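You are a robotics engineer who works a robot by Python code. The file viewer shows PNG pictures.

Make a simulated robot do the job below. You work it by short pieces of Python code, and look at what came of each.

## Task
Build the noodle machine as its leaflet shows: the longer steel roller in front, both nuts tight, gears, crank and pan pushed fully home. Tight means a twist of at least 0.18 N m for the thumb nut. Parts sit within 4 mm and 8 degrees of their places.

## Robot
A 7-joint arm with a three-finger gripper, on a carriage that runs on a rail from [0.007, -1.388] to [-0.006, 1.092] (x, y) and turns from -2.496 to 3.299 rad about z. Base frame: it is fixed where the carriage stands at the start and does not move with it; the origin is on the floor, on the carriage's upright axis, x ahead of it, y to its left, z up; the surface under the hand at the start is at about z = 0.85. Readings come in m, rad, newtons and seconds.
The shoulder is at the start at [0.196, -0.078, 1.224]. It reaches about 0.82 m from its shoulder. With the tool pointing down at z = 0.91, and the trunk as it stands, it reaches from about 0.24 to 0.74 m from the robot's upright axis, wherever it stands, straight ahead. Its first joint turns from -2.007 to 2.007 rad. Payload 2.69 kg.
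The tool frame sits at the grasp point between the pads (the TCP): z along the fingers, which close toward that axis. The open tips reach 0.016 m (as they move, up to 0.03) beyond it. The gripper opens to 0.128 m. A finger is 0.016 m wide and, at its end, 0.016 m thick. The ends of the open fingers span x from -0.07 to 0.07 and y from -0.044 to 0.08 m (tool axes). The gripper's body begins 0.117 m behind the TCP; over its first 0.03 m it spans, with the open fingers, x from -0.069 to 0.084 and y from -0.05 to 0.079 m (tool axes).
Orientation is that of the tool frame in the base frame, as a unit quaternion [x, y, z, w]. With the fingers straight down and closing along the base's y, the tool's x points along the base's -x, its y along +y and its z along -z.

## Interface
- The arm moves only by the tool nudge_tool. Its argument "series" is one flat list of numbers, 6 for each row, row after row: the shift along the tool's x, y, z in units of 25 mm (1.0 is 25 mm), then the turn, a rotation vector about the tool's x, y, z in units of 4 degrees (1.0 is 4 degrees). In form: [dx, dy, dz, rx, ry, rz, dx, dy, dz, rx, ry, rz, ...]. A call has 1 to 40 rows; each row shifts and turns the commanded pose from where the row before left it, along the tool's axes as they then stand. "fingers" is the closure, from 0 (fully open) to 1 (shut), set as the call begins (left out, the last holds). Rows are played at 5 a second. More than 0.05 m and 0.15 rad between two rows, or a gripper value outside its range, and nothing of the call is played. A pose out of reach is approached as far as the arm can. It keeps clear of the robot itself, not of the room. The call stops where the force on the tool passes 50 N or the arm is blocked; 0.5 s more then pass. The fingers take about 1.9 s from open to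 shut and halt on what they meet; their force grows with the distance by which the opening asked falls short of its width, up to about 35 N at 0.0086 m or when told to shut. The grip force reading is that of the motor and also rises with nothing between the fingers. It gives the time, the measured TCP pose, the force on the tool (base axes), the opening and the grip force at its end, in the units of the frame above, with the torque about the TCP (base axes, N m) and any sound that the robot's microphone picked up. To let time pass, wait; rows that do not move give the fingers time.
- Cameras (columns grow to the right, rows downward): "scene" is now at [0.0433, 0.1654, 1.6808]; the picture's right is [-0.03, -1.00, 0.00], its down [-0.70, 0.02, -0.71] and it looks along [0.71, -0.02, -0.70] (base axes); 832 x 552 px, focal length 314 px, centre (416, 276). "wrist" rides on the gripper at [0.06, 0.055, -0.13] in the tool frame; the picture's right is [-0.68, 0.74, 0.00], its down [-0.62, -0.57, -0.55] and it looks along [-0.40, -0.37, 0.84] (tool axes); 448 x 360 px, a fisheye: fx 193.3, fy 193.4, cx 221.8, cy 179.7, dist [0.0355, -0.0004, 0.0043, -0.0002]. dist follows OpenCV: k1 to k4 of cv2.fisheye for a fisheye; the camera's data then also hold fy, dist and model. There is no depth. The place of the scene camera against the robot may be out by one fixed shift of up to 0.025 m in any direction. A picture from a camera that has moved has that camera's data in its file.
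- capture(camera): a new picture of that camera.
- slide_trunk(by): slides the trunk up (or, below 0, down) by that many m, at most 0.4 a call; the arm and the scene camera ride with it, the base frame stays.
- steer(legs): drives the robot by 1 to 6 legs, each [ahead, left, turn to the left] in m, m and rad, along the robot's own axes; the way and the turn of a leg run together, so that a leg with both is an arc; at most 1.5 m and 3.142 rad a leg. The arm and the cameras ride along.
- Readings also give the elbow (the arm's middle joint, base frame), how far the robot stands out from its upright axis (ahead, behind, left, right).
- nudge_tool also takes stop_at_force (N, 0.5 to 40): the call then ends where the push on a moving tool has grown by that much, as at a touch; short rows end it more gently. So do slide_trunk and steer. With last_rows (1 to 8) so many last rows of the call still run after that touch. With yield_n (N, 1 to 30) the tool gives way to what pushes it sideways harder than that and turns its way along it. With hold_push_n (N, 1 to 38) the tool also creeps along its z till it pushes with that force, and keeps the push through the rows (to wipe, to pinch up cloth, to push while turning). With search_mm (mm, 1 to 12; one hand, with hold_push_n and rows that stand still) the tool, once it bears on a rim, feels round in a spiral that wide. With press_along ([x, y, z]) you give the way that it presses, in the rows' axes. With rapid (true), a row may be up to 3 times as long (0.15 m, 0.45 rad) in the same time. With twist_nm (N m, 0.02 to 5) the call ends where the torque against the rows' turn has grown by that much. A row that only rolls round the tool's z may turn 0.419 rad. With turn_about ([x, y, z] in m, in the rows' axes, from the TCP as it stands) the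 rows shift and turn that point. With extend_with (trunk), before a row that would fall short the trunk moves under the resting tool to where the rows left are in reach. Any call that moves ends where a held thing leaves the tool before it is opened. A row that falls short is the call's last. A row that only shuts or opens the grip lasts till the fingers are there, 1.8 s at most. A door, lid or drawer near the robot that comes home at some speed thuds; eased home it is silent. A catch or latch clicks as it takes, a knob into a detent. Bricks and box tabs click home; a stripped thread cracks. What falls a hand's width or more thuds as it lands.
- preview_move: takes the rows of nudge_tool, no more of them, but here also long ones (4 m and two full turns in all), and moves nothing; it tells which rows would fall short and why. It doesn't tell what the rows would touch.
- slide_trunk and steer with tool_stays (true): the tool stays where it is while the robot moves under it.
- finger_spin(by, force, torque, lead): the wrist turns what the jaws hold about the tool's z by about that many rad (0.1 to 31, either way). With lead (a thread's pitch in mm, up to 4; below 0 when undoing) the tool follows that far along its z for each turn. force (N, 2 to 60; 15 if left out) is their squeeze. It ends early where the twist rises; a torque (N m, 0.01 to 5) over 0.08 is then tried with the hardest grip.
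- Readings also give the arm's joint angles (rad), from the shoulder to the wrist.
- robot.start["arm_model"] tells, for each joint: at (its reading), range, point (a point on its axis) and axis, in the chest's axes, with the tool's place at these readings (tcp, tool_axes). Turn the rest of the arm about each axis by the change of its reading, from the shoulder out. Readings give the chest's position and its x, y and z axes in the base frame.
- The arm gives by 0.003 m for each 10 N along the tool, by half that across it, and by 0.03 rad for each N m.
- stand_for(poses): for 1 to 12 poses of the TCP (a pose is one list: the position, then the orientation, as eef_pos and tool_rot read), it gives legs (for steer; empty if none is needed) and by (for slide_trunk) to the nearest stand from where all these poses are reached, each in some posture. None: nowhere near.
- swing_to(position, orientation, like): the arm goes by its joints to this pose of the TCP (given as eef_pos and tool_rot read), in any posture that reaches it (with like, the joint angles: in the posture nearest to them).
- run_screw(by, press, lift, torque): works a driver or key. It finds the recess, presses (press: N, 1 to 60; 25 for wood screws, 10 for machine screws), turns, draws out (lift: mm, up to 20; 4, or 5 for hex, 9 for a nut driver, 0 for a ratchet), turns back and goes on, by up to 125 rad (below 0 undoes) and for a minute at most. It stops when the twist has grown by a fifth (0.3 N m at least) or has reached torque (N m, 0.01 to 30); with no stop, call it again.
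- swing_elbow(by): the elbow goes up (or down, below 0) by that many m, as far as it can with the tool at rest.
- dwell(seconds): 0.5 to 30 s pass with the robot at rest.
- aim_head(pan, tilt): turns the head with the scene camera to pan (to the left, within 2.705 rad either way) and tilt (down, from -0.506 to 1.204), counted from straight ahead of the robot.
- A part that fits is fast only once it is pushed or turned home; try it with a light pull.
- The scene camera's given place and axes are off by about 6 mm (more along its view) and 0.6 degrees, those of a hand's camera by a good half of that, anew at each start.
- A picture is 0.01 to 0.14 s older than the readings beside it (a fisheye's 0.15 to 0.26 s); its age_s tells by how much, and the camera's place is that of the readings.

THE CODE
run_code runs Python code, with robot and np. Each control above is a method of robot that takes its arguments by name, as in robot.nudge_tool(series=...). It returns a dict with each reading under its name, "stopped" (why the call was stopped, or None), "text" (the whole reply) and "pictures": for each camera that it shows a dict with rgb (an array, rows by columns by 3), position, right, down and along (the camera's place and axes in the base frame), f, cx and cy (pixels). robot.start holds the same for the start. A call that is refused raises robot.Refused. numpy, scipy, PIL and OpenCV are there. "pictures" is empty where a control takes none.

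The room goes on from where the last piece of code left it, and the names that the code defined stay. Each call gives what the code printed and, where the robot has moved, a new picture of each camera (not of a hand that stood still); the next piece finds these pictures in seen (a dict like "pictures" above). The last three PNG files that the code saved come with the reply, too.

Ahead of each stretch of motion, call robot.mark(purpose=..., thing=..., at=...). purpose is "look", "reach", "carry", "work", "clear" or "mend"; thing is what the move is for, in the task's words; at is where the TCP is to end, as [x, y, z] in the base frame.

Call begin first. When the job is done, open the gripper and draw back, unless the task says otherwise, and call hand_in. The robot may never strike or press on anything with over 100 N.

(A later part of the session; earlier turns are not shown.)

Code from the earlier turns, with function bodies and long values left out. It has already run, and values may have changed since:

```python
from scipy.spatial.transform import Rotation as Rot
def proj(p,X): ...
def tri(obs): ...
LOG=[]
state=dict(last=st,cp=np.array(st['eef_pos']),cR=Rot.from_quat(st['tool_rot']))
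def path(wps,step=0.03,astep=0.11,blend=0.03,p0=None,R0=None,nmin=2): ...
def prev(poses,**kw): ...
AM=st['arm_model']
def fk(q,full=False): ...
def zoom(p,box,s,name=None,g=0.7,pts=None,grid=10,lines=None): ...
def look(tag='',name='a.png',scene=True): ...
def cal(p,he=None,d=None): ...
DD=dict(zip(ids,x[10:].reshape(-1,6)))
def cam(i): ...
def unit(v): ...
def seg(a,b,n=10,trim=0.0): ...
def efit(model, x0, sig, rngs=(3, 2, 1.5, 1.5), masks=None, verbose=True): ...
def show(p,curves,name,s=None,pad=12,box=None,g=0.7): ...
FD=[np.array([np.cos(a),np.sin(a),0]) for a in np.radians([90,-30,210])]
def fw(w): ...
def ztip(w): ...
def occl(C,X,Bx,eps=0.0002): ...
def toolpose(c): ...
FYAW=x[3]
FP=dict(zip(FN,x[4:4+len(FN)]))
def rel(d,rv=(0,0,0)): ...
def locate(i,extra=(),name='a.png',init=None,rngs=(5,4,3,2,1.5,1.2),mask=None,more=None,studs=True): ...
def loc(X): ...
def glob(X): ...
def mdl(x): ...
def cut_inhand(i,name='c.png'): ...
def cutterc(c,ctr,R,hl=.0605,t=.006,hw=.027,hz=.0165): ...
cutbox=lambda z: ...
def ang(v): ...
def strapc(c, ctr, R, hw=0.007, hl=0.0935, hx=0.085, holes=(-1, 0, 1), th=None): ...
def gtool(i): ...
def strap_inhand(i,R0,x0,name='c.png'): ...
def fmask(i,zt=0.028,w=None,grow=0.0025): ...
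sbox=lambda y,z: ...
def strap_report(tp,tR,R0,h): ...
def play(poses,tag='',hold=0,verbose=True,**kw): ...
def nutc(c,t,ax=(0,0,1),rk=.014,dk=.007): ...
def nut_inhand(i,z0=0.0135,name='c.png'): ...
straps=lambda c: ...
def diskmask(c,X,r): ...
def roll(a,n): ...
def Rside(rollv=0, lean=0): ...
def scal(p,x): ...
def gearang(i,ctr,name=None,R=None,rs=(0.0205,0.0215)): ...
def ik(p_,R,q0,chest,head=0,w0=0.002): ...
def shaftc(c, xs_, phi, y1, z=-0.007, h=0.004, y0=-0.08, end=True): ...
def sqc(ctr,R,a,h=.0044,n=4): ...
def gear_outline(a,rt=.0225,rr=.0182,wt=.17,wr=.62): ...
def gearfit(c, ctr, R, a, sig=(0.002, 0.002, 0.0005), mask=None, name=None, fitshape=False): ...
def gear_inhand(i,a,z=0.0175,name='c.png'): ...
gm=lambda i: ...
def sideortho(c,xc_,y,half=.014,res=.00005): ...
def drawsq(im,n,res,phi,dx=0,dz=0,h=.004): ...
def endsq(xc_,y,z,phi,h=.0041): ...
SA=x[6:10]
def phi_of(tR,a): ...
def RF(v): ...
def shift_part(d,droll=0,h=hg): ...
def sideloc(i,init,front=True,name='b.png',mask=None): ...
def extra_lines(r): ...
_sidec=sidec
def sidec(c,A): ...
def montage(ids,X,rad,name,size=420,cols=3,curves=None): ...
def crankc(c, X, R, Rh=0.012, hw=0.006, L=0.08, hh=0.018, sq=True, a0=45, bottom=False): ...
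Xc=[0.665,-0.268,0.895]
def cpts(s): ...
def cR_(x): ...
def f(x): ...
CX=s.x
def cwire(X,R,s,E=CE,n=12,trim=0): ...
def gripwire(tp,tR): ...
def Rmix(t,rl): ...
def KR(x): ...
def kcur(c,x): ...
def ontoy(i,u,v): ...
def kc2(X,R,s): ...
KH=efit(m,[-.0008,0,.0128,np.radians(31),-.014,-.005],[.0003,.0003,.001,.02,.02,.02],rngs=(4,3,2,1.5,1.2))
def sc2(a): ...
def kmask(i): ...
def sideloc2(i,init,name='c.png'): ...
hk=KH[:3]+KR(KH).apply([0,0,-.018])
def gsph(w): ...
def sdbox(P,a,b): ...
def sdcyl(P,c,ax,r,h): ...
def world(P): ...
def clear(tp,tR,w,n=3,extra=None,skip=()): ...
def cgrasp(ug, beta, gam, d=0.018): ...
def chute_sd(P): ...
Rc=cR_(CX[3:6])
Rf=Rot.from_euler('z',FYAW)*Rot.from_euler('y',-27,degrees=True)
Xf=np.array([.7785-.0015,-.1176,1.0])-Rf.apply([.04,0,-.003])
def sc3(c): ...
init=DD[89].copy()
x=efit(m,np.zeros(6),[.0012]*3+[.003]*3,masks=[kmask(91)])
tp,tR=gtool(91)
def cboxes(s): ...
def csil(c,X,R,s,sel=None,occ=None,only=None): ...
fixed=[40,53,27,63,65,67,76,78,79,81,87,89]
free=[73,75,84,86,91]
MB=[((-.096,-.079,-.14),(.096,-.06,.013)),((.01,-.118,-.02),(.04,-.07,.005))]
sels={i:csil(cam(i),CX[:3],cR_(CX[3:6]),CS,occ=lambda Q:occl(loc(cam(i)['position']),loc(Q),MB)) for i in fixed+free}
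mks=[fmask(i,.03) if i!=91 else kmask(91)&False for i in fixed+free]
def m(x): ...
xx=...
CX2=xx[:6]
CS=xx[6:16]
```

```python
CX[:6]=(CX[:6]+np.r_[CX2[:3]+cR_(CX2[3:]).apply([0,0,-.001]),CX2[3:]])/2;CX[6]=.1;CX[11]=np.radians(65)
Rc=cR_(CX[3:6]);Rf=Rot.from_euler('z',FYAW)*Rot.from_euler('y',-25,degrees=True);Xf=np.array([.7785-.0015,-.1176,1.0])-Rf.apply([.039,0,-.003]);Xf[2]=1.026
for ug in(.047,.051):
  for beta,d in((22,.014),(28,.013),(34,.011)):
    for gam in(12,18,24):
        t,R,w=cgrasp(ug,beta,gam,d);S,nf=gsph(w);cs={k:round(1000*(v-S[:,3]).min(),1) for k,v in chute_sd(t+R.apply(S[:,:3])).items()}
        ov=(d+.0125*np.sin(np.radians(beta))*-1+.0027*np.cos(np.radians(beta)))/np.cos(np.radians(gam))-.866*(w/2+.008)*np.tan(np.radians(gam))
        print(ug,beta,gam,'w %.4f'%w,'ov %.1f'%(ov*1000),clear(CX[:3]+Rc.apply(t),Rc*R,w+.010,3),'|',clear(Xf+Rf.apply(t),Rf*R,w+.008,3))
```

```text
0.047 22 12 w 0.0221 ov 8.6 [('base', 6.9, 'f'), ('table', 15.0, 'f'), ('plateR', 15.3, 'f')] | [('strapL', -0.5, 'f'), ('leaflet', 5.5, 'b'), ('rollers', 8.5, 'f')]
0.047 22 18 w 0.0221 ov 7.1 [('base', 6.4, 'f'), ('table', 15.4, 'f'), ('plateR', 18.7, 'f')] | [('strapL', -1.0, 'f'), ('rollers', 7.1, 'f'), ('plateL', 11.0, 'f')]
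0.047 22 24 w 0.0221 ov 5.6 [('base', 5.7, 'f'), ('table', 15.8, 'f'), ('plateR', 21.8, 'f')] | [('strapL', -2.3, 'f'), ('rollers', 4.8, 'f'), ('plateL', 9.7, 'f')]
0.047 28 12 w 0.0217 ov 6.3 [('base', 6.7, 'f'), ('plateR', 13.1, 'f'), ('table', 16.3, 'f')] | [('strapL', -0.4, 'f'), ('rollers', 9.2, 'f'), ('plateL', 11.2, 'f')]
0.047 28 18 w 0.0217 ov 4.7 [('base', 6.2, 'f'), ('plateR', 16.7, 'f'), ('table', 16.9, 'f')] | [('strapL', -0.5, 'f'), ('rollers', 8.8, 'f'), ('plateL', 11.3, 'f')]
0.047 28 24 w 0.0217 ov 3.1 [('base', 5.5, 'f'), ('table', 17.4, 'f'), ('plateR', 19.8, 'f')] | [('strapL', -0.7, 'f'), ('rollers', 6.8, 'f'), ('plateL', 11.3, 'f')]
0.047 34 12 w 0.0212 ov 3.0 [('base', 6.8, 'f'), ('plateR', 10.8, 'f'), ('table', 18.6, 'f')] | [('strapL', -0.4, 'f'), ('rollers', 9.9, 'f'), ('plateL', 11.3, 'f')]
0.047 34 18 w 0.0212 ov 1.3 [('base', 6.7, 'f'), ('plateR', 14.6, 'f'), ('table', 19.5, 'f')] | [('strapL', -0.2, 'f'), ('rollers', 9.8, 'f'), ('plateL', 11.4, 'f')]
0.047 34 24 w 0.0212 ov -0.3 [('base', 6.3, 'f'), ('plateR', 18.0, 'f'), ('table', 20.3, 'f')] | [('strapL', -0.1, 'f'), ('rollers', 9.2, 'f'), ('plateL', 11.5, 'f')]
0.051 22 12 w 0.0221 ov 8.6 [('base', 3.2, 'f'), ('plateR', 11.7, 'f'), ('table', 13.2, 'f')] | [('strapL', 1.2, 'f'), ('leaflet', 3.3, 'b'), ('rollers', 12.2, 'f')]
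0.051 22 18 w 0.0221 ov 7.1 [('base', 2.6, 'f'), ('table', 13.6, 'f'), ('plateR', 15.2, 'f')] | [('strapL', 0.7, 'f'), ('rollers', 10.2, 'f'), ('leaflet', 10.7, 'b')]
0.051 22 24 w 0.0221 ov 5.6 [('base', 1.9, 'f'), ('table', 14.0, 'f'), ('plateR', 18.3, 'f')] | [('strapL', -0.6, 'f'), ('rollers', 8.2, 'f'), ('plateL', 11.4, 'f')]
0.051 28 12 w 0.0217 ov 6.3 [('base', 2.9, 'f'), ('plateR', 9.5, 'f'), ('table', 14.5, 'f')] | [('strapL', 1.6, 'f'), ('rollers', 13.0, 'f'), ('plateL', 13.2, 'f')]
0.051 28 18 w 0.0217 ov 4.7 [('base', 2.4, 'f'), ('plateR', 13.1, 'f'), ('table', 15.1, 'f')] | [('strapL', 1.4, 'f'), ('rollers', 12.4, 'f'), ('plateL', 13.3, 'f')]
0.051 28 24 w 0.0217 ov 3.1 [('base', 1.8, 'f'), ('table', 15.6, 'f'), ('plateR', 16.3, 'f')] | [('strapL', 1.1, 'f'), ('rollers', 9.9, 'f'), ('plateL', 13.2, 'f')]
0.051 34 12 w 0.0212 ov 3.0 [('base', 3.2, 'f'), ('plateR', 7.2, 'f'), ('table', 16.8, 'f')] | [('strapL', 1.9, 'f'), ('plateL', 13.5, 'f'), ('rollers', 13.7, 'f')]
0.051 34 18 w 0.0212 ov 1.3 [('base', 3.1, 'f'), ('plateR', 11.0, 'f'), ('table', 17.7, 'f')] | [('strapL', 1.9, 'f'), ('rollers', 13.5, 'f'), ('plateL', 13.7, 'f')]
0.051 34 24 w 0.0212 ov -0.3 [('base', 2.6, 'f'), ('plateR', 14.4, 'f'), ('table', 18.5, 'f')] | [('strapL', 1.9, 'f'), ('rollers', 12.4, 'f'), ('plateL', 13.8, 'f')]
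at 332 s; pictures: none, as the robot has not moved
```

```python
def cgrasp2(ug,beta,gam,d=.0135):
    b_,g=np.radians([beta,gam]);s=np.array([0,-np.sin(b_),np.cos(b_)]);b0=np.array([0,np.cos(b_),np.sin(b_)]);b=b0*np.cos(g)-np.array([np.sin(g),0,0])
    top_=np.array([ug,.0525,.0095]);bot=np.array([ug,.0552,-.003]);th=(top_-bot)@s;rho=(th+.016)/1.5;w=2*(rho-.008)
    tip=top_+s*.008-b*d/np.cos(g);tcp=tip-s*rho/2+b*ztip(w);R=Rot.from_matrix(np.c_[np.cross(-s,-b),-s,-b]);return tcp,R,w
for ug in(.045,.05):
  for beta,d in((18,.016),(22,.014)):
    for gam in(15,20,25):
        t,R,w=cgrasp2(ug,beta,gam,d);S,nf=gsph(w);cs={k:float(round(1000*(v-S[:,3]).min(),1)) for k,v in chute_sd(t+R.apply(S[:,:3])).items()}
        ov=d/np.cos(np.radians(gam))-.866*(w/2+.008)*np.tan(np.radians(gam))
        print(ug,beta,gam,'w %.4f'%w,'ov %.1f'%(ov*1000),cs['bed'],cs['tongue'],clear(CX[:3]+Rc.apply(t),Rc*R,w+.010,2),'|',clear(Xf+Rf.apply(t),Rf*R,w+.008,3))
print(np.round(AM['point'],3),np.round(AM['axis'],2),AM['at'])
rng_=np.random.default_rng(0);rg=np.array(AM['range'])
def sols(p_,R,ch,head=0,n=25):
    out=[]
    for k in range(n):
        q,e=ik(p_,R,rng_.uniform(rg[:,0],rg[:,1]),np.array(ch),head,w0=1e-4)
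        if e<1e-3: out.append(q)
    return sorted(out,key=lambda q:-np.minimum(q-rg[:,0],rg[:,1]-q).min())
for nm,(t,R,w) in dict(pairbelow=cgrasp(.051,22,18,.017),pairtop=cgrasp2(.048,20,20,.015)).items():
    print(nm,'pick',CX[:3]+Rc.apply(t),(Rc*R).as_matrix().T,'place',Xf+Rf.apply(t),(Rf*R).as_matrix().T)
    for q in sols(CX[:3]+Rc.apply(t),Rc*R,[.003,-.5157,1.01])[:3]: print(' pick',q)
    for ch in([.003,0,1.01],[.003,.3,1.01],[.003,.3,1.25]):
        for q in sols(Xf+Rf.apply(t),Rf*R,ch)[:2]: print(' place',ch,q)
```

```text
0.045 18 15 w 0.0223 ov 12.1 -0.6 9.8 [('plateR', 7.1, 'f'), ('frontbar', 20.3, 'f')] | [('strapL', 7.9, 'f'), ('leaflet', 8.6, 'b'), ('plateL', 19.3, 'f')]
0.045 18 20 w 0.0223 ov 11.0 -0.6 8.1 [('plateR', 10.8, 'f'), ('table', 19.9, 'f')] | [('strapL', 6.6, 'f'), ('leaflet', 14.6, 'b'), ('plateL', 18.2, 'f')]
0.045 18 25 w 0.0223 ov 9.9 -0.6 6.6 [('plateR', 14.4, 'f'), ('table', 19.2, 'f')] | [('strapL', 5.1, 'f'), ('plateL', 17.0, 'f'), ('leaflet', 20.0, 'b')]
0.045 22 15 w 0.0221 ov 10.1 -0.6 10.7 [('plateR', 5.9, 'f'), ('frontbar', 19.0, 'f')] | [('strapL', 9.0, 'f'), ('leaflet', 17.8, 'b'), ('plateL', 20.6, 'f')]
0.045 22 20 w 0.0221 ov 8.9 -0.6 8.8 [('plateR', 9.9, 'f'), ('table', 20.8, 'f')] | [('strapL', 7.9, 'f'), ('plateL', 19.5, 'f'), ('rearbar', 22.2, 'f')]
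0.045 22 25 w 0.0221 ov 7.7 -0.5 7.1 [('plateR', 13.7, 'f'), ('table', 20.2, 'f')] | [('strapL', 6.6, 'f'), ('plateL', 18.5, 'f'), ('rollers', 21.9, 'f')]
0.05 18 15 w 0.0223 ov 12.1 -0.6 8.1 [('plateR', 2.7, 'f'), ('frontbar', 16.1, 'f')] | [('leaflet', 5.8, 'b'), ('strapL', 12.1, 'f'), ('plateL', 23.0, 'f')]
0.05 18 20 w 0.0223 ov 11.0 -0.6 7.0 [('plateR', 6.4, 'f'), ('table', 17.6, 'f')] | [('strapL', 10.4, 'f'), ('leaflet', 11.8, 'b'), ('plateL', 21.7, 'f')]
0.05 18 25 w 0.0223 ov 9.9 -0.6 6.4 [('plateR', 10.1, 'f'), ('table', 17.0, 'f')] | [('strapL', 8.7, 'f'), ('leaflet', 17.2, 'b'), ('plateL', 20.3, 'f')]
0.05 22 15 w 0.0221 ov 10.1 -0.6 8.9 [('plateR', 1.5, 'f'), ('frontbar', 14.5, 'f')] | [('strapL', 13.1, 'f'), ('leaflet', 15.0, 'b'), ('plateL', 24.2, 'f')]
0.05 22 20 w 0.0221 ov 8.9 -0.6 7.5 [('plateR', 5.5, 'f'), ('table', 18.5, 'f')] | [('strapL', 11.7, 'f'), ('leaflet', 20.9, 'b'), ('plateL', 23.0, 'f')]
0.05 22 25 w 0.0221 ov 7.7 -0.5 6.4 [('plateR', 9.4, 'f'), ('table', 17.9, 'f')] | [('strapL', 10.2, 'f'), ('plateL', 21.8, 'f'), ('rearbar', 25.4, 'f')]
[[ 0.06   0.    -0.1  ]
 [ 0.196 -0.078 -0.02 ]
 [ 0.196 -0.078  0.   ]
 [ 0.291 -0.114  0.271]
 [ 0.365 -0.143  0.292]
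 [ 0.51  -0.199  0.264]
 [ 0.51  -0.199  0.194]] [[ 0.    0.   -1.  ]
 [ 0.    0.   -1.  ]
 [ 0.36  0.93  0.  ]
 [ 0.36  0.93  0.  ]
 [ 0.92 -0.35 -0.18]
 [ 0.66  0.56 -0.5 ]
 [ 0.    0.   -1.  ]] [0.51836, -0.14957, 0.23544, 1.5139, -0.50353, 1.66749, -0.87214]
pairbelow pick [ 0.6027 -0.2412  0.8981] [[ 0.0446  0.9449 -0.3242]
 [ 0.4906  0.262   0.8311]
 [ 0.8703 -0.1961 -0.4519]] place [ 0.782  -0.0514  1.0489] [[ 0.8117  0.2903  0.5068]
 [-0.3901 -0.3764  0.8403]
 [ 0.4347 -0.8798 -0.1923]]
 pick [ 0.5715 -1.7653  0.9209  1.3899  2.222  -1.3608  0.6586]
 pick [ 0.7309 -1.9103  1.0048  1.2002  2.2668 -1.3846  0.5529]
 pick [ 0.8608 -2.0238  1.0838  1.0228  2.3061 -1.4069  0.4553]
 place [0.003, 0, 1.01] [-0.7068  0.5148  0.9588  0.947   2.1063 -1.4943  1.2694]
 place [0.003, 0, 1.01] [-0.3941  0.1049  0.8853  1.1004  2.1583 -1.599   1.4032]
 place [0.003, 0.3, 1.01] [ 0.2843 -0.1485  0.7975  1.2811  1.7545 -1.1245  1.3347]
 place [0.003, 0.3, 1.01] [ 0.471  -0.3972  0.8285  1.2176  1.8288 -1.1869  1.3099]
 place [0.003, 0.3, 1.25] [-0.1295  0.406   1.3943  1.09    1.3788 -1.1531  1.8523]
 place [0.003, 0.3, 1.25] [-0.3531  0.6935  1.467   0.9001  1.3562 -1.0406  1.7142]
pairtop pick [ 0.6046 -0.2414  0.908 ] [[-0.0085 -0.948   0.3183]
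 [-0.4618 -0.2786 -0.8421]
 [ 0.8869 -0.1541 -0.4355]] place [ 0.7745 -0.0533  1.0554] [[-0.8007 -0.3251 -0.5031]
 [ 0.3955  0.3439 -0.8517]
 [ 0.4499 -0.881  -0.1467]]
 pick [ 0.1321 -1.316   0.6945  1.8835 -1.8447  1.2724  0.2225]
 pick [-1.5597  1.0568  0.6252  2.0492  1.1593 -0.9186 -2.098 ]
 pick [-0.3964 -0.6499  0.5553  2.2246 -2.0628  1.2066  0.4789]
 place [0.003, 0, 1.01] [-0.6076  0.3846  0.8764  1.147  -1.9907  1.5263  0.5176]
 place [0.003, 0, 1.01] [-0.1686 -0.201   0.8502  1.2014 -2.0016  1.6945  0.4849]
 place [0.003, 0.3, 1.01] [-0.176   0.4781  0.8086  1.2864  1.529  -0.9732 -1.7684]
 place [0.003, 0.3, 1.01] [ 0.0243  0.2115  0.7697  1.3662  1.5681 -1.0524 -1.7145]
 place [0.003, 0.3, 1.25] [ 0.2277 -0.0643  1.352   1.2469  1.4523 -1.3303 -1.1414]
 place [0.003, 0.3, 1.25] [ 0.4676 -0.3869  1.3755  1.1794  1.5586 -1.3565 -1.1968]
at 332 s; pictures: none, as the robot has not moved
```

```python
robot.mark(purpose='clear',thing='crank',at=[0.704,-0.29,1.001])
r=play([rel([0,-0.001,0]),rel([0,-0.003,0])],'krel',hold=2,fingers=fw(0.036))
GT,GR,GW=cgrasp2(.046,19,20,.0145)
pk=CX[:3]+Rc.apply(GT);pR=Rc*GR;pre=pk-pR.apply([0,0,.036])
ch=np.array(state['last']['chest position']);q0=np.array(state['last']['joint angles']);q1,e=ik(pre,pR,np.array([.3,-1.5,.75,1.7,-1.8,1.27,.2]),ch);print(q1,e)
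Rq=lambda t:Rot.from_matrix(fk(q0+(q1-q0)*t)[1])
for t in(.25,.5,.75): print(t,Rq(t).as_matrix().T)
print(np.degrees((state['cR'].inv()*pR).magnitude()))
```

```text
stop: None | t 332.4 pos [0.704, -0.2415, 0.9989] q [-0.594, 0.382, 0.382, 0.596] F [0.0, -0.3, -0.1] T [-0.01, 0.0, 0.01] w 0.0369 gf 0.0 J [0.665, -0.843, 1.475, 0.265, 1.098, 1.67, -2.679] | cmd [ 0.7042 -0.2403  1.0008] | log 93
[ 0.2786 -1.5627  0.6995  1.7991 -1.7756  1.3655  0.1118] 3.151040991988908e-06
0.25 [[-0.0079 -0.7225 -0.6913]
 [-0.9448 -0.2211  0.2419]
 [-0.3276  0.655  -0.6809]]
0.5 [[-0.0288 -0.9943  0.1027]
 [-0.9674  0.0536  0.2477]
 [-0.2518 -0.0922 -0.9634]]
0.75 [[-0.1373 -0.8577  0.4955]
 [-0.9293 -0.0617 -0.3643]
 [ 0.343  -0.5105 -0.7885]]
109.99966733869805
at 332 s; pictures: scene, wrist
```

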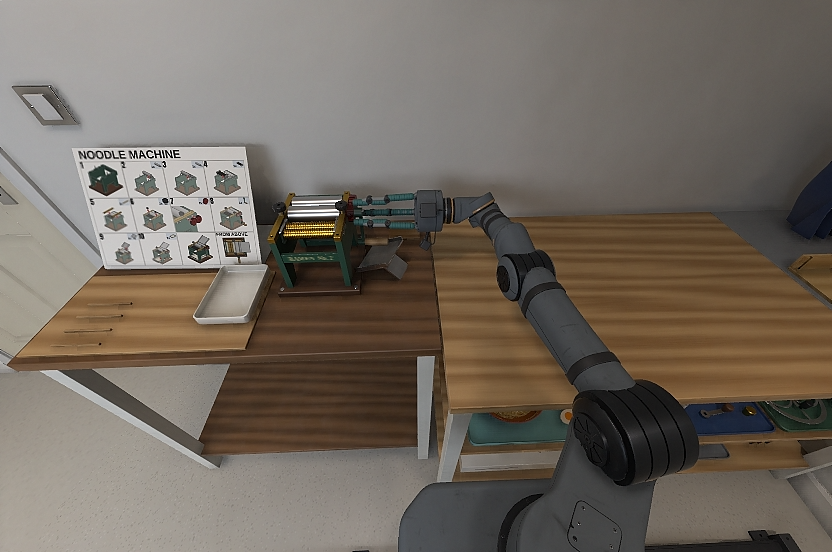

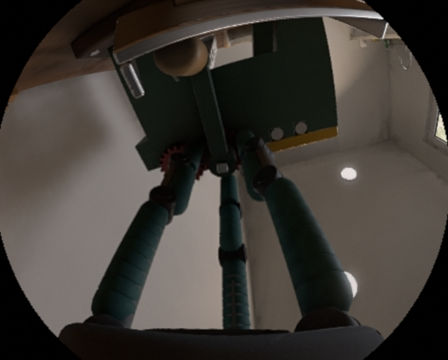

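```python
def Rzx(z,x):
    z=unit(z);x=unit(np.asarray(x,float)-z*(z@x));return Rot.from_matrix(np.c_[x,np.cross(z,x),z])
def simpath(P,w,extra=None,every=2,chute=False,skip=(),q=None,ch=None):
    q=np.array(state['last']['joint angles']) if q is None else q;ch=np.array(state['last']['chest position']) if ch is None else np.array(ch)
    for k,(p_,R) in enumerate(P):
        q,e=ik(p_,R,q,ch)
        if k%every==0 or k==len(P)-1:
            cs=''
            if chute:
                S,nf=gsph(w);Q=Rc.inv().apply(p_+R.apply(S[:,:3])-CX[:3]);cs=round(1000*(sdbox(Q,(0,-.0555,-.003),(.1,.0555,.0095))-S[:,3]).min())
            print(k,p_,np.round(q,2),'ERR %.3f'%e if e>1e-3 else '',clear(p_,R,w,2,extra,skip),cs)
    return q
W=[rel([0,-0.045,0]),([0.655,-0.315,1.01],Rzx([0.02,.78,-.62],[.3,-.6,-.74])),([0.585,-0.305,1.0],Rzx([.27,.33,-.9],[.15,-.94,-.3])),(pre-pR.apply([0,0,.025])+[0,-.01,0],Rzx([.8,-.12,-.58],[0,-.96,.25])),(pre,pR)]
P=path(W,astep=.11);print(len(P));simpath(P,.036,chute=True);r=prev(P)
```

```text
25
0 [ 0.7042 -0.25    1.0008] [ 0.67 -0.83  1.47  0.26  1.08  1.69 -2.68]  [('crank', -1.8, 'f'), ('gears', 10.1, 'f')] 50
2 [ 0.7004 -0.2867  1.0015] [ 0.75 -0.86  1.44  0.26  1.    1.75 -2.67]  [('crank', 24.7, 'f'), ('gears', 45.5, 'f')] 54
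4 [ 0.6852 -0.2968  1.0044] [ 0.87 -1.    1.3   0.32  0.8   1.69 -2.49]  [('crank', 29.6, 'f'), ('gears', 50.9, 'f')] 55
6 [ 0.6697 -0.3061  1.0072] [ 0.9  -1.06  1.17  0.37  0.57  1.7  -2.33]  [('crank', 35.6, 'f'), ('gears', 57.1, 'f')] 52
8 [ 0.6528 -0.3135  1.0091] [ 0.87 -1.08  1.04  0.43  0.33  1.74 -2.19]  [('crank', 45.7, 'f'), ('gears', 65.0, 'f')] 47
10 [ 0.6289 -0.3113  1.0063] [ 1.03 -1.37  0.94  0.49  0.14  1.61 -1.96]  [('crank', 57.6, 'f'), ('gears', 71.2, 'f')] 46
12 [ 0.6039 -0.3077  1.0027] [ 1.11 -1.59  0.86  0.55 -0.11  1.54 -1.71]  [('strapR', 71.8, 'f'), ('plateR', 72.0, 'f')] 48
14 [ 0.5833 -0.3007  0.9954] [ 1.15 -1.79  0.82  0.6  -0.38  1.51 -1.48]  [('plateR', 67.7, 'f'), ('strapR', 70.2, 'f')] 46
16 [ 0.5732 -0.2851  0.9787] [ 1.29 -2.07  0.87  0.63 -0.62  1.37 -1.25]  [('plateR', 54.5, 'f'), ('strapR', 58.1, 'f')] 33
18 [ 0.5638 -0.2692  0.9616] [ 1.37 -2.29  0.95  0.64 -0.9   1.32 -1.03]  [('plateR', 40.7, 'f'), ('strapR', 49.3, 'f')] 21
20 [ 0.5543 -0.2532  0.9445] [ 1.29 -2.36  0.98  0.78 -1.22  1.33 -0.74]  [('plateR', 27.1, 'f'), ('frontbar', 40.5, 'f')] 18
22 [ 0.5591 -0.2411  0.9298] [ 1.2  -2.36  1.08  0.81 -1.51  1.41 -0.57]  [('plateR', 15.3, 'f'), ('frontbar', 28.7, 'f')] 16
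24 [ 0.5712 -0.2377  0.9241] [ 1.18 -2.35  1.16  0.79 -1.64  1.43 -0.52]  [('plateR', 8.5, 'f'), ('frontbar', 21.4, 'f')] 10
every row is in reach
at 332 s; pictures: scene, wrist
```

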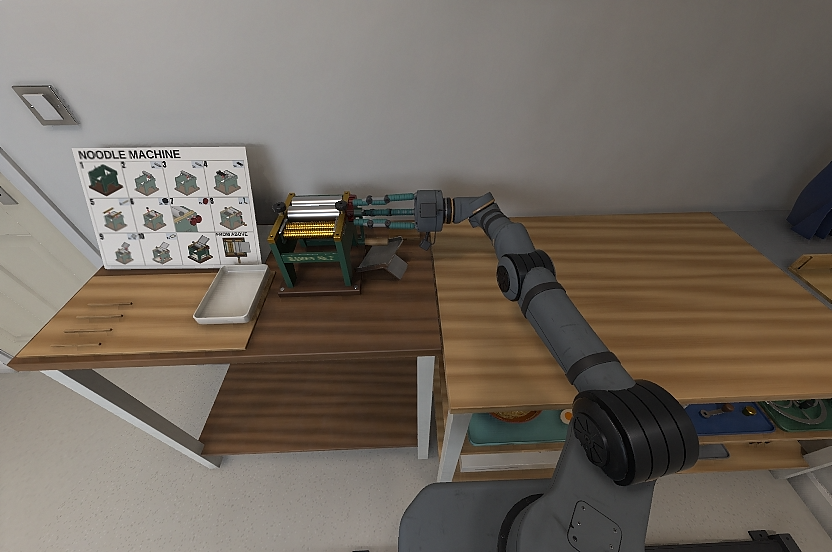

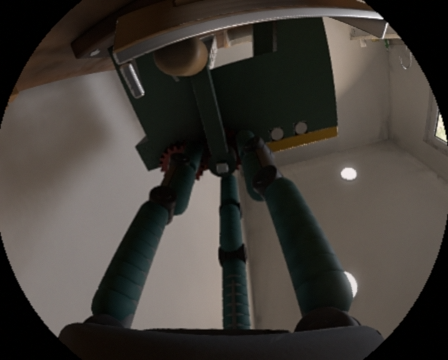

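```python
robot.mark(purpose='reach',thing='chute',at=pk.tolist())
r=play(P,'toC',hold=3);w=look('cpre','a.png')
```

```text
stop: None | t 338.1 pos [0.5711, -0.2385, 0.9234] q [0.653, -0.534, 0.466, -0.267] F [-0.1, 0.0, 0.0] T [0.03, -0.03, 0.03] w 0.0369 gf 0.1 J [1.045, -2.244, 1.059, 1.004, -1.667, 1.417, -0.382] | cmd [ 0.5712 -0.2377  0.9241] | log 93
wrist pic 93
at 338 s; pictures: scene, wrist, a.png
```

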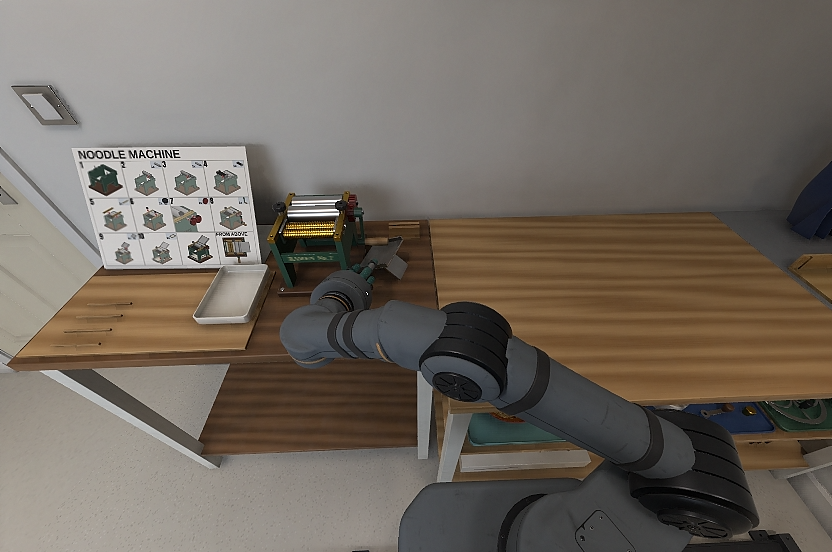

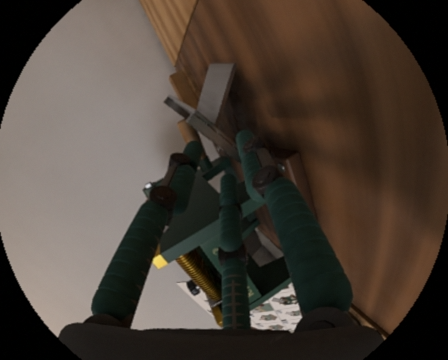

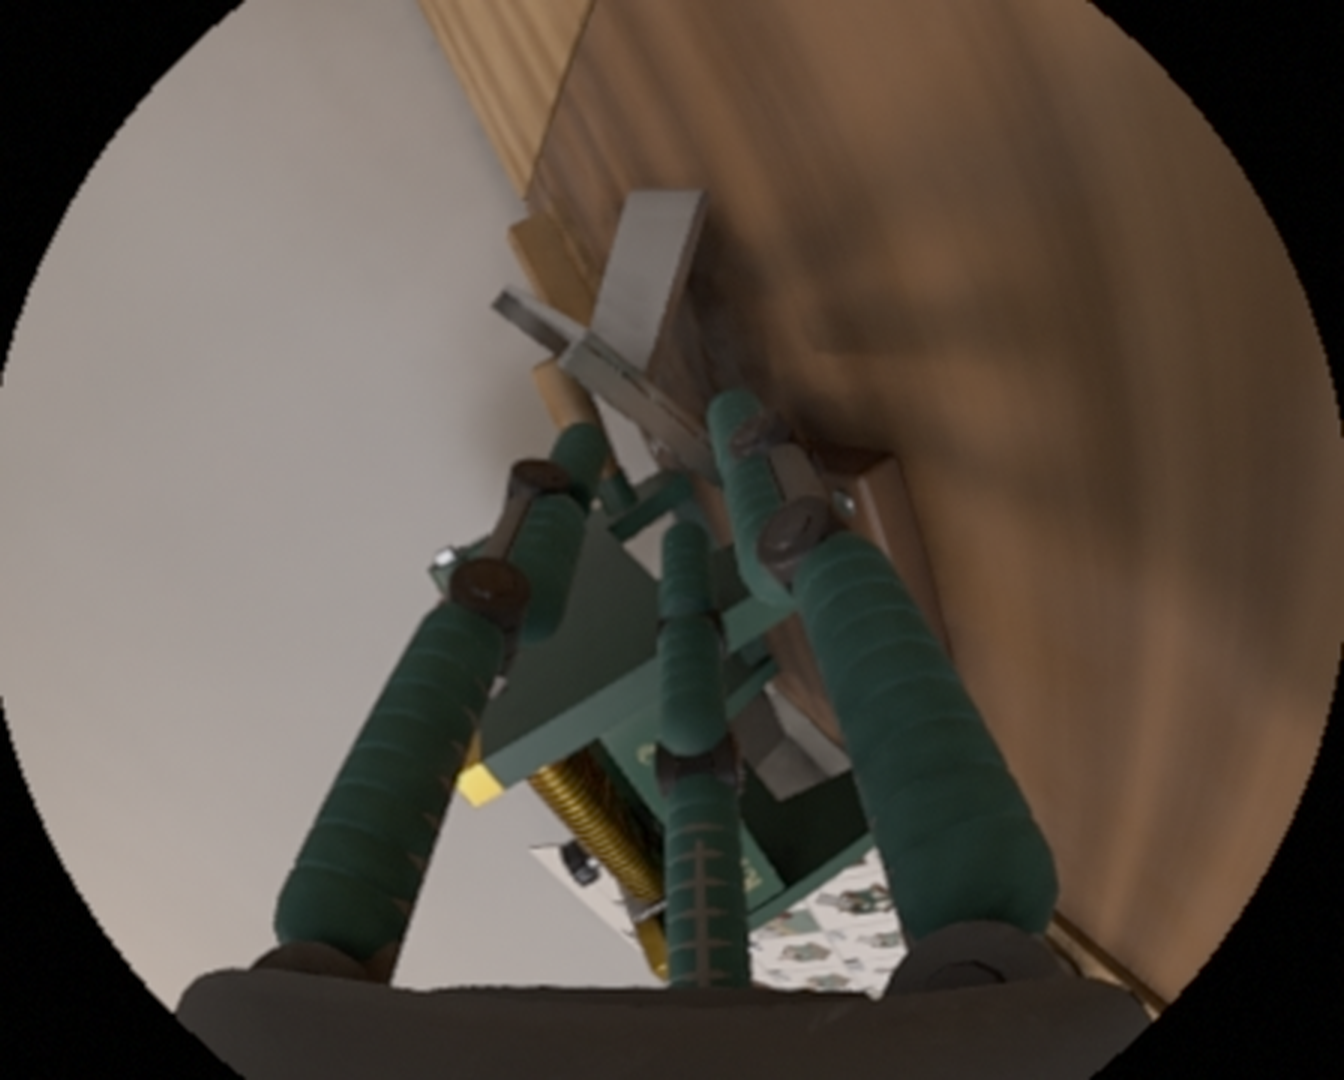

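```python
CS=np.array([.1,.055,.0095,.003,.039,np.radians(65),.071,.03,.003,.003])
def cfull(X,R,s=None):
    o=[]
    for (o_,M,a,b) in cboxes(CS if s is None else s):
        for ax in range(3):
            i,j=[t for t in range(3) if t!=ax]
            for s1 in(0,1):
                for s2 in(0,1):
                    p=a.copy();p[i]=(a,b)[s1][i];p[j]=(a,b)[s2][j];q=p.copy();q[ax]=b[ax];o.append(X+R.apply(o_+seg(p,q,8)@M.T))
    return o
zoom(LOG[93],(150,50,260,180),10,'a.png',g=.6)
show(cam(93),cfull(CX[:3],Rc),'b.png',s=10,box=(150,50,260,180),g=.6)
zoom(LOG[94],(325,185,425,285),12,'c.png',g=.6)
print(gtool(93)[0]-state['cp'],(gtool(93)[1]*pR.inv()).as_rotvec())
```

```text
[-0.0015 -0.0004 -0.0013] [0.0014 0.0002 0.0005]
at 338 s; pictures: a.png, b.png, c.png
```

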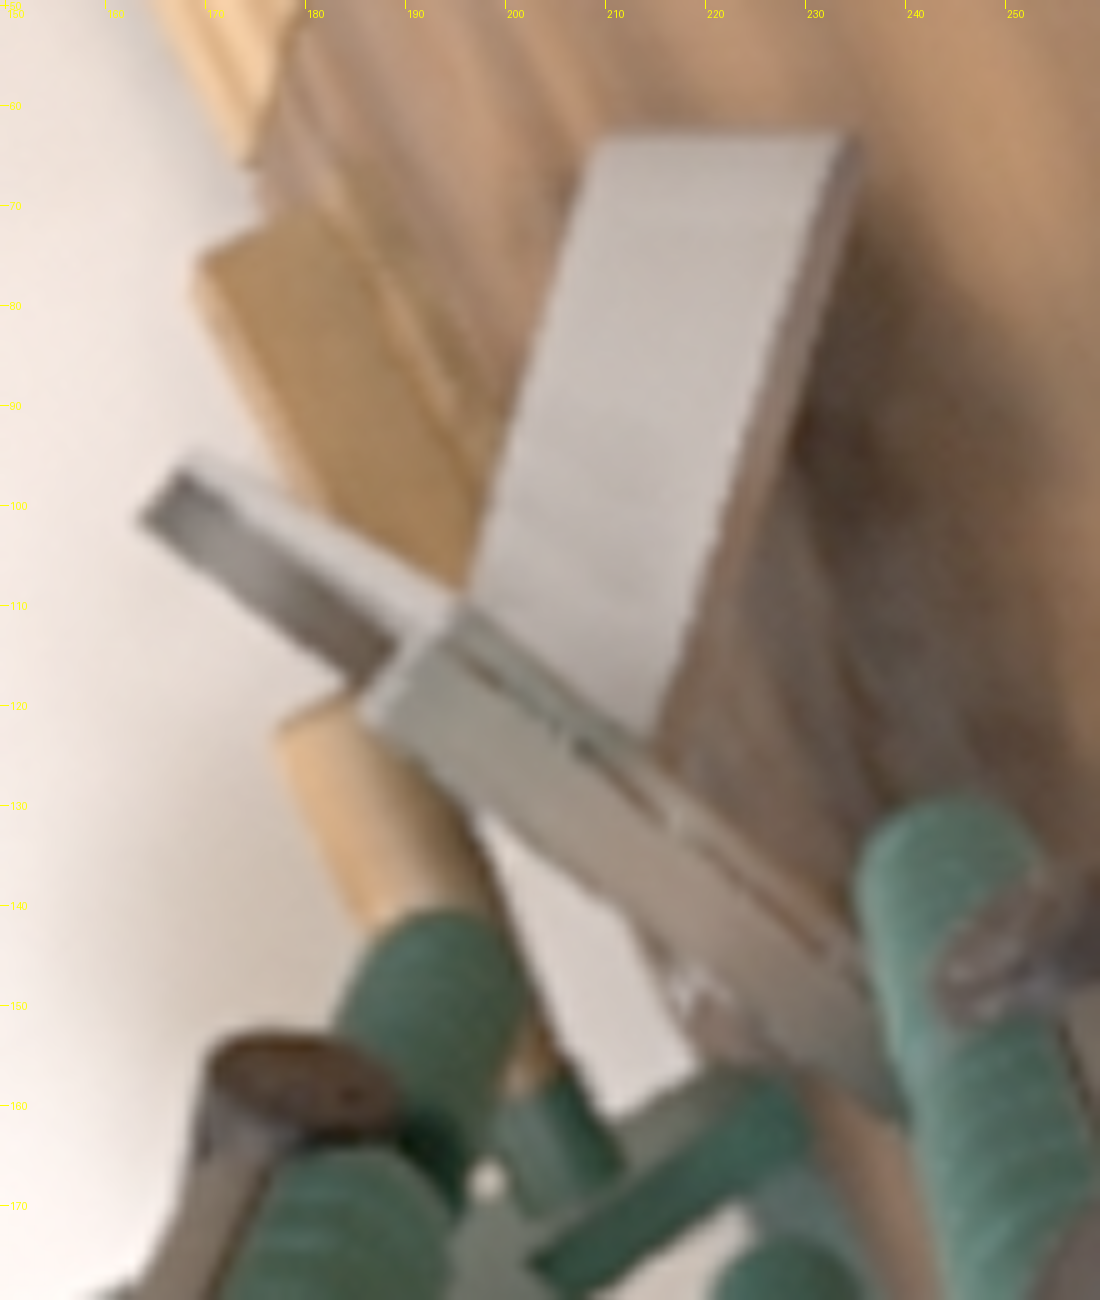

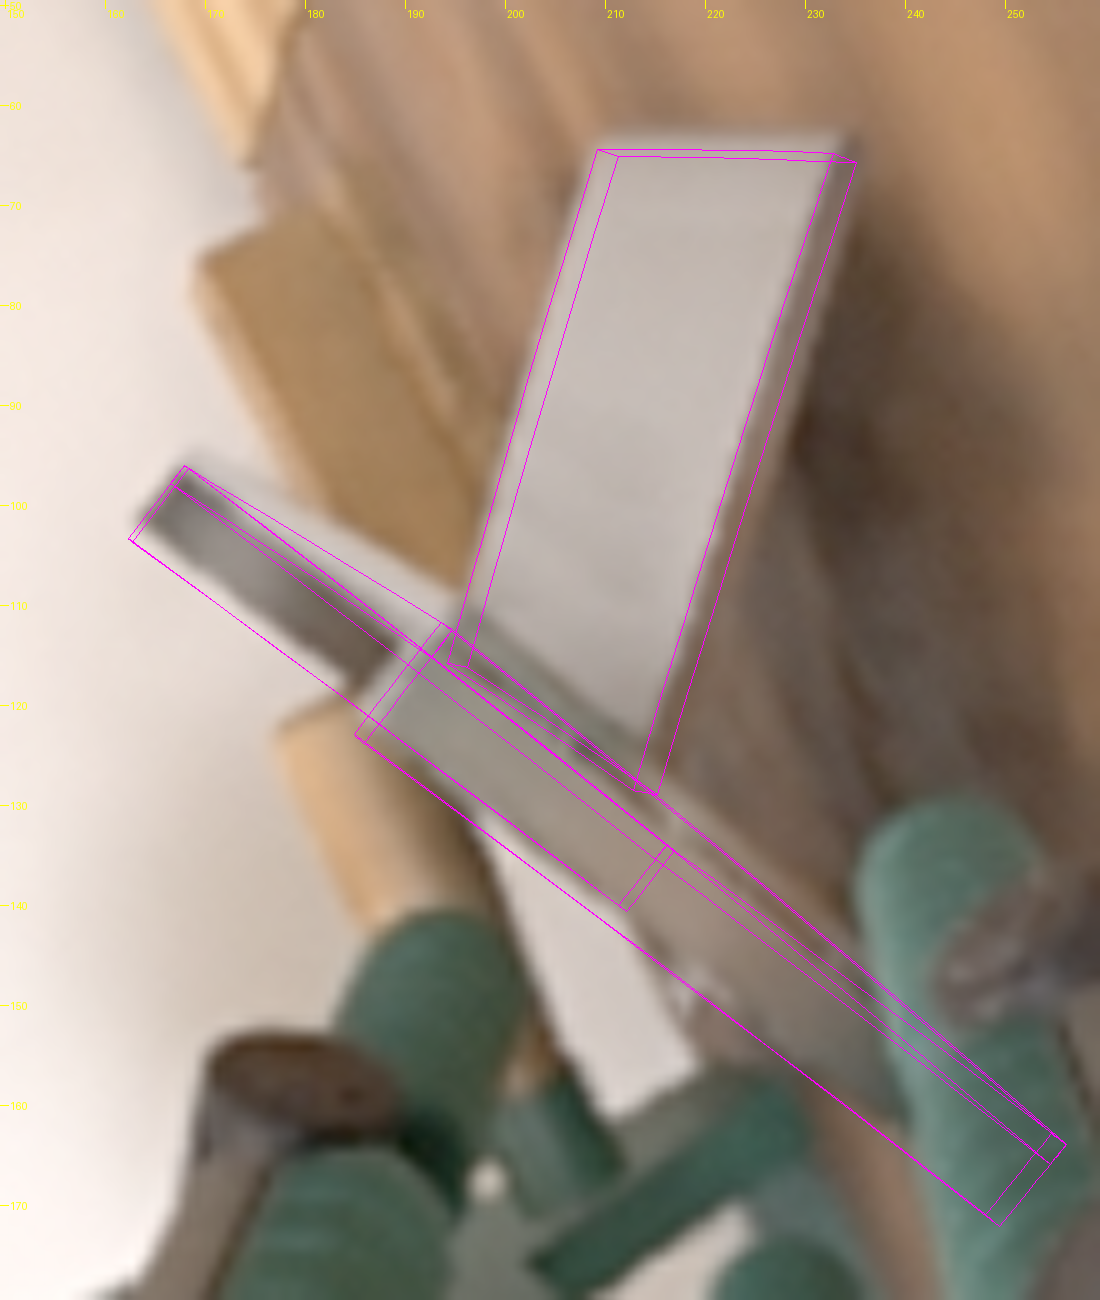

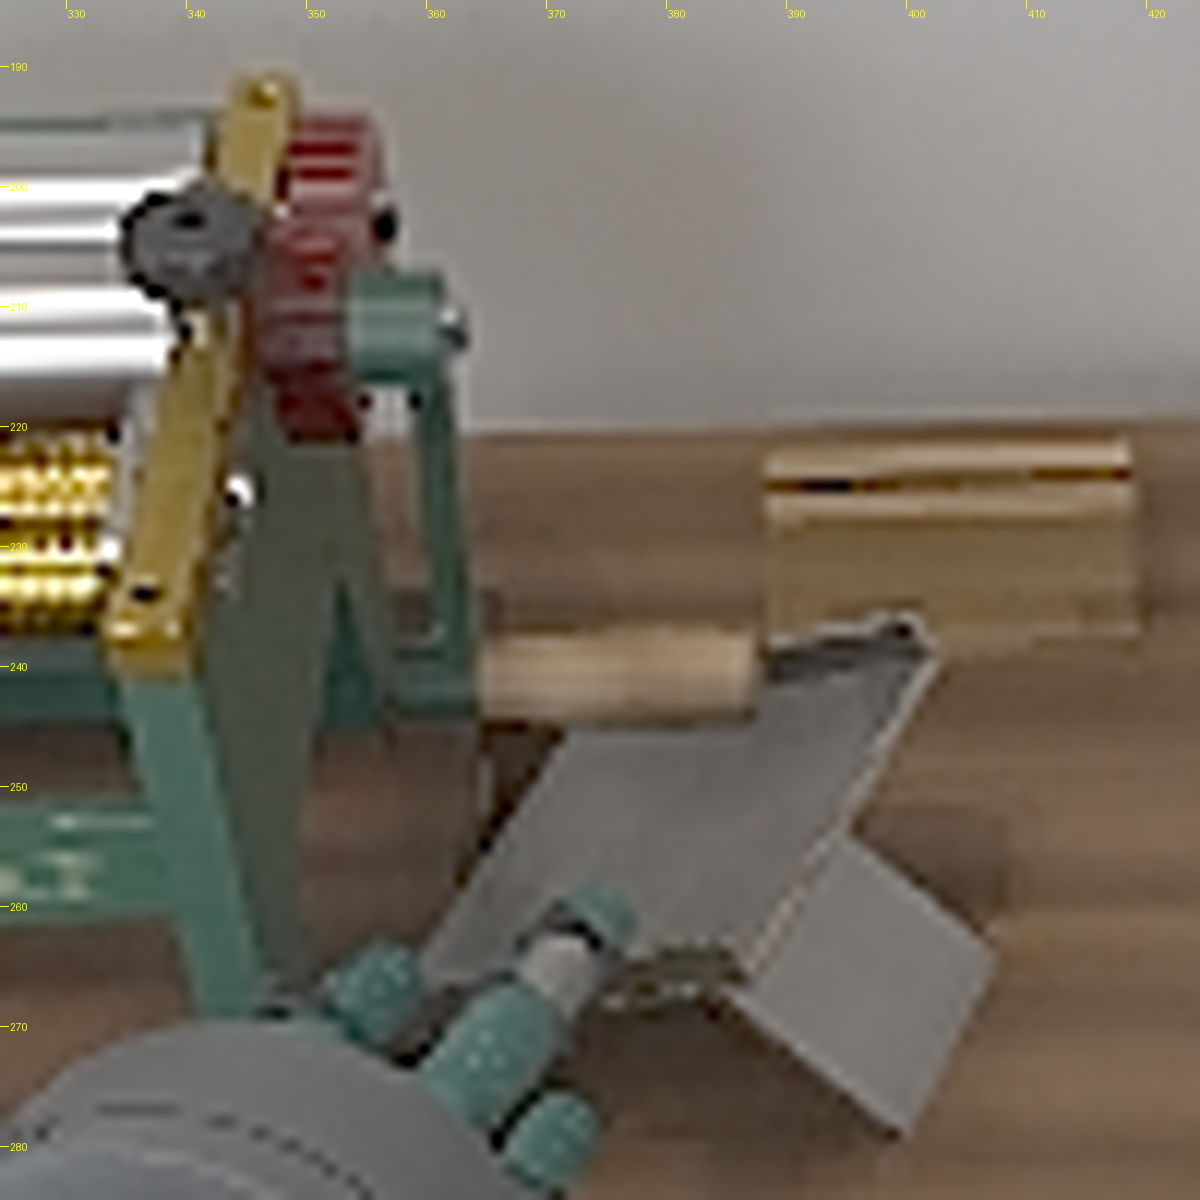

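```python
def cview(X,R,s=None):
    Lc,Wo,hr,tb,ur,al,Lt,Wt,tt,tr=CS if s is None else s
    d=np.array([-np.cos(al),0,-np.sin(al)]);n=np.array([np.sin(al),0,-np.cos(al)]);o=np.array([ur,0,-tb]);v=np.array([0,1,0])
    E=[seg(o-Wt*v+.014*d,o-Wt*v+(Lt-.003)*d,16),seg(o+Wt*v+.008*d,o+Wt*v+(Lt-.003)*d,18),seg(o-Wt*v+Lt*d,o+Wt*v+Lt*d,10,.08),
       seg([.003,Wo,hr],[.075,Wo,hr],20),seg([.003,Wo,-tb],[.07,Wo,-tb],18),seg([.003,-Wo+tr,hr],[.04,-Wo+tr,hr],10),seg([0,-Wo+.008,-tb],[0,Wo-.006,-tb],12),seg([0,-Wo+tr,.001],[0,-Wo+tr,hr-.001],4),seg([0,Wo-tr,.002],[0,Wo-tr,hr-.001],4)]
    return [X+R.apply(e) for e in E]
def m(x): return [(cam(93),cview(CX[:3]+x[:3],Rot.from_rotvec(x[3:6])*Rc,CS+np.r_[0,0,x[6],0,x[7],x[8],x[9],0,0,0]))]
x=efit(m,np.zeros(10),[.0012]*3+[.005]*3+[.0005,.001,.01,.0007],rngs=(3.5,3,2,1.5,1.2),masks=[fmask(93,.03)]);show(*m(x)[0],'a.png',g=.6)
CS=CS+np.r_[0,0,x[6],0,x[7],x[8],x[9],0,0,0]
X93=CX[:3]+x[:3];R93=Rot.from_rotvec(x[3:6])*Rc
tp,tR=gtool(93);des=X93+R93.apply(GT+[0,0,x[6]/2]);dR=R93*GR;print(tR.inv().apply(des-tp),np.degrees((tR.inv()*dR).as_rotvec()))
```

```text
fit [-0.00122, -0.00232, -0.00163, 0.00627, 0.00022, -0.0044, 0.00077, 0.00047, -0.0128, -0.00111] sd [0.00092, 0.00018, 0.00023, 0.00311, 0.00219, 0.00254, 0.00017, 0.00034, 0.00522, 0.00036] med px 0.19 n 101
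[ 0.0016 -0.0002  0.0366] [-0.0952  0.1133  0.3655]
at 338 s; pictures: a.png
```

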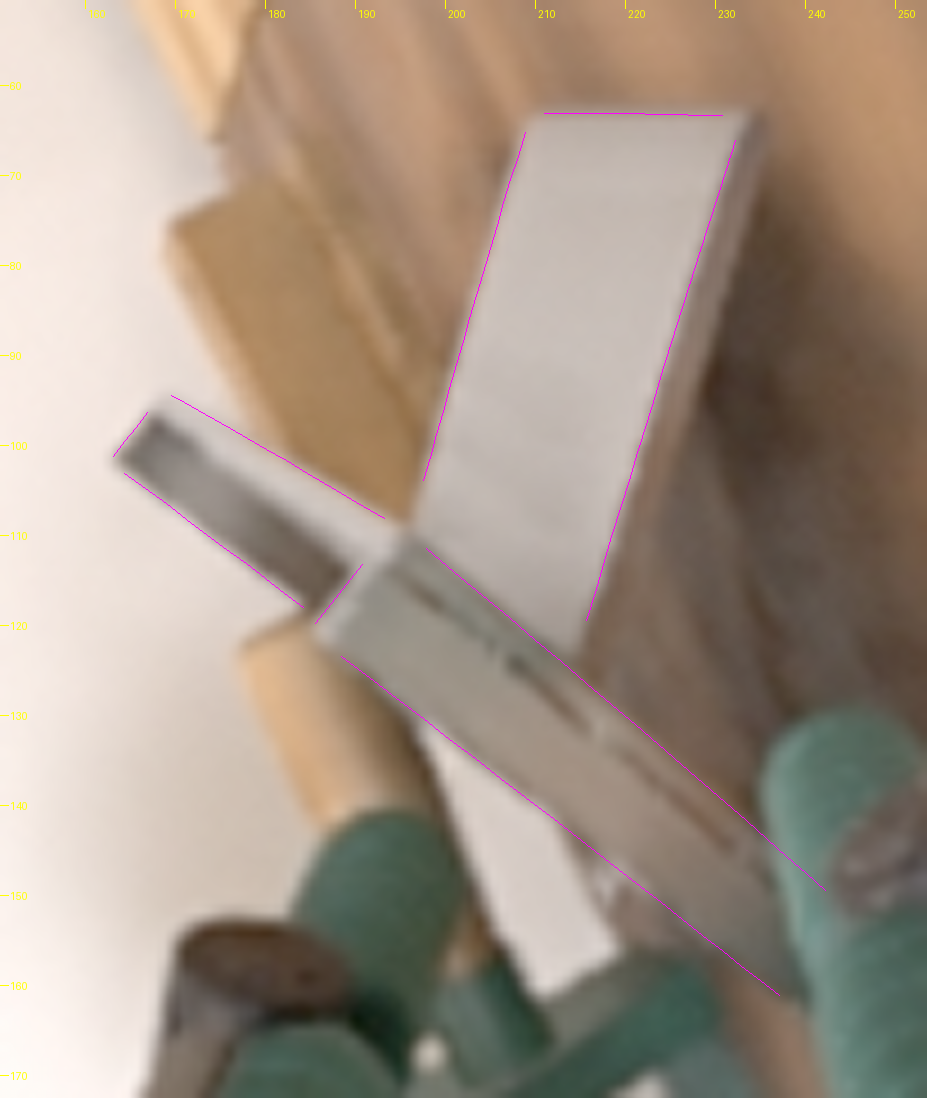

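```python
tgt=state['cp']+state['cR'].apply([.0016,-.0002,.0366]);Rt=state['cR']*Rot.from_rotvec([0,0,np.radians(.3)])
r=play(path([(tgt,Rt)],step=.01),'cin',fingers=fw(0.033),stop_at_force=6)
if not r['stopped']:
    r=play([],'cgrip',hold=5,fingers=fw(0.0122));w=look('cgrip',None)
    zoom(w,(130,30,290,200),7,'a.png',g=.6);print(r['text'])
```

```text
stop: None | t 340.1 pos [0.6031, -0.245, 0.9079] q [0.653, -0.534, 0.466, -0.267] F [0.2, 0.1, 0.5] T [0.0, 0.01, -0.03] w 0.033 gf 0.1 J [0.948, -2.098, 1.056, 1.082, -1.689, 1.34, -0.29] | cmd [ 0.604  -0.2446  0.9093] | log 95
stop: None | t 341.9 pos [0.6041, -0.2459, 0.9089] q [0.651, -0.537, 0.463, -0.271] F [0.6, -0.9, 2.4] T [0.03, -0.02, 0.03] w 0.0232 gf 32.8 J [0.953, -2.1, 1.052, 1.082, -1.688, 1.335, -0.281] | cmd [ 0.604  -0.2446  0.9093] | log 95
wrist pic 95
time: 341.9
eef_pos: [0.6041, -0.2459, 0.9089]
tool_rot: [0.651, -0.537, 0.463, -0.271]
ft_force: [0.6, -0.9, 2.4]
mean force: [0.21, -0.6, 2.12]
torque: [0.03, -0.02, 0.03]
gripper_width: 0.0232
finger_force: 32.8
joint angles: [0.953, -2.1, 1.052, 1.082, -1.688, 1.335, -0.281]
elbow: [0.2647, -0.4003, 1.1247]
joints allow a turn about the tool's z of: [3.84, -3.316]
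trunk travel left (down, up): [-0.627, 0.363]
robot x, y, heading: [-0.0, -0.5181, -0.003]
stands out: [0.635, 0.218, 1.819, 1.083]
chest position: [0.0024, -0.517, 1.0106]
chest axes: [[1.0, -0.0016, 0.0002], [0.0016, 1.0, 0.0002], [-0.0002, -0.0002, 1.0]]
head pan, tilt: [-0.031, 0.782]
at 342 s; pictures: scene, wrist, a.png
```

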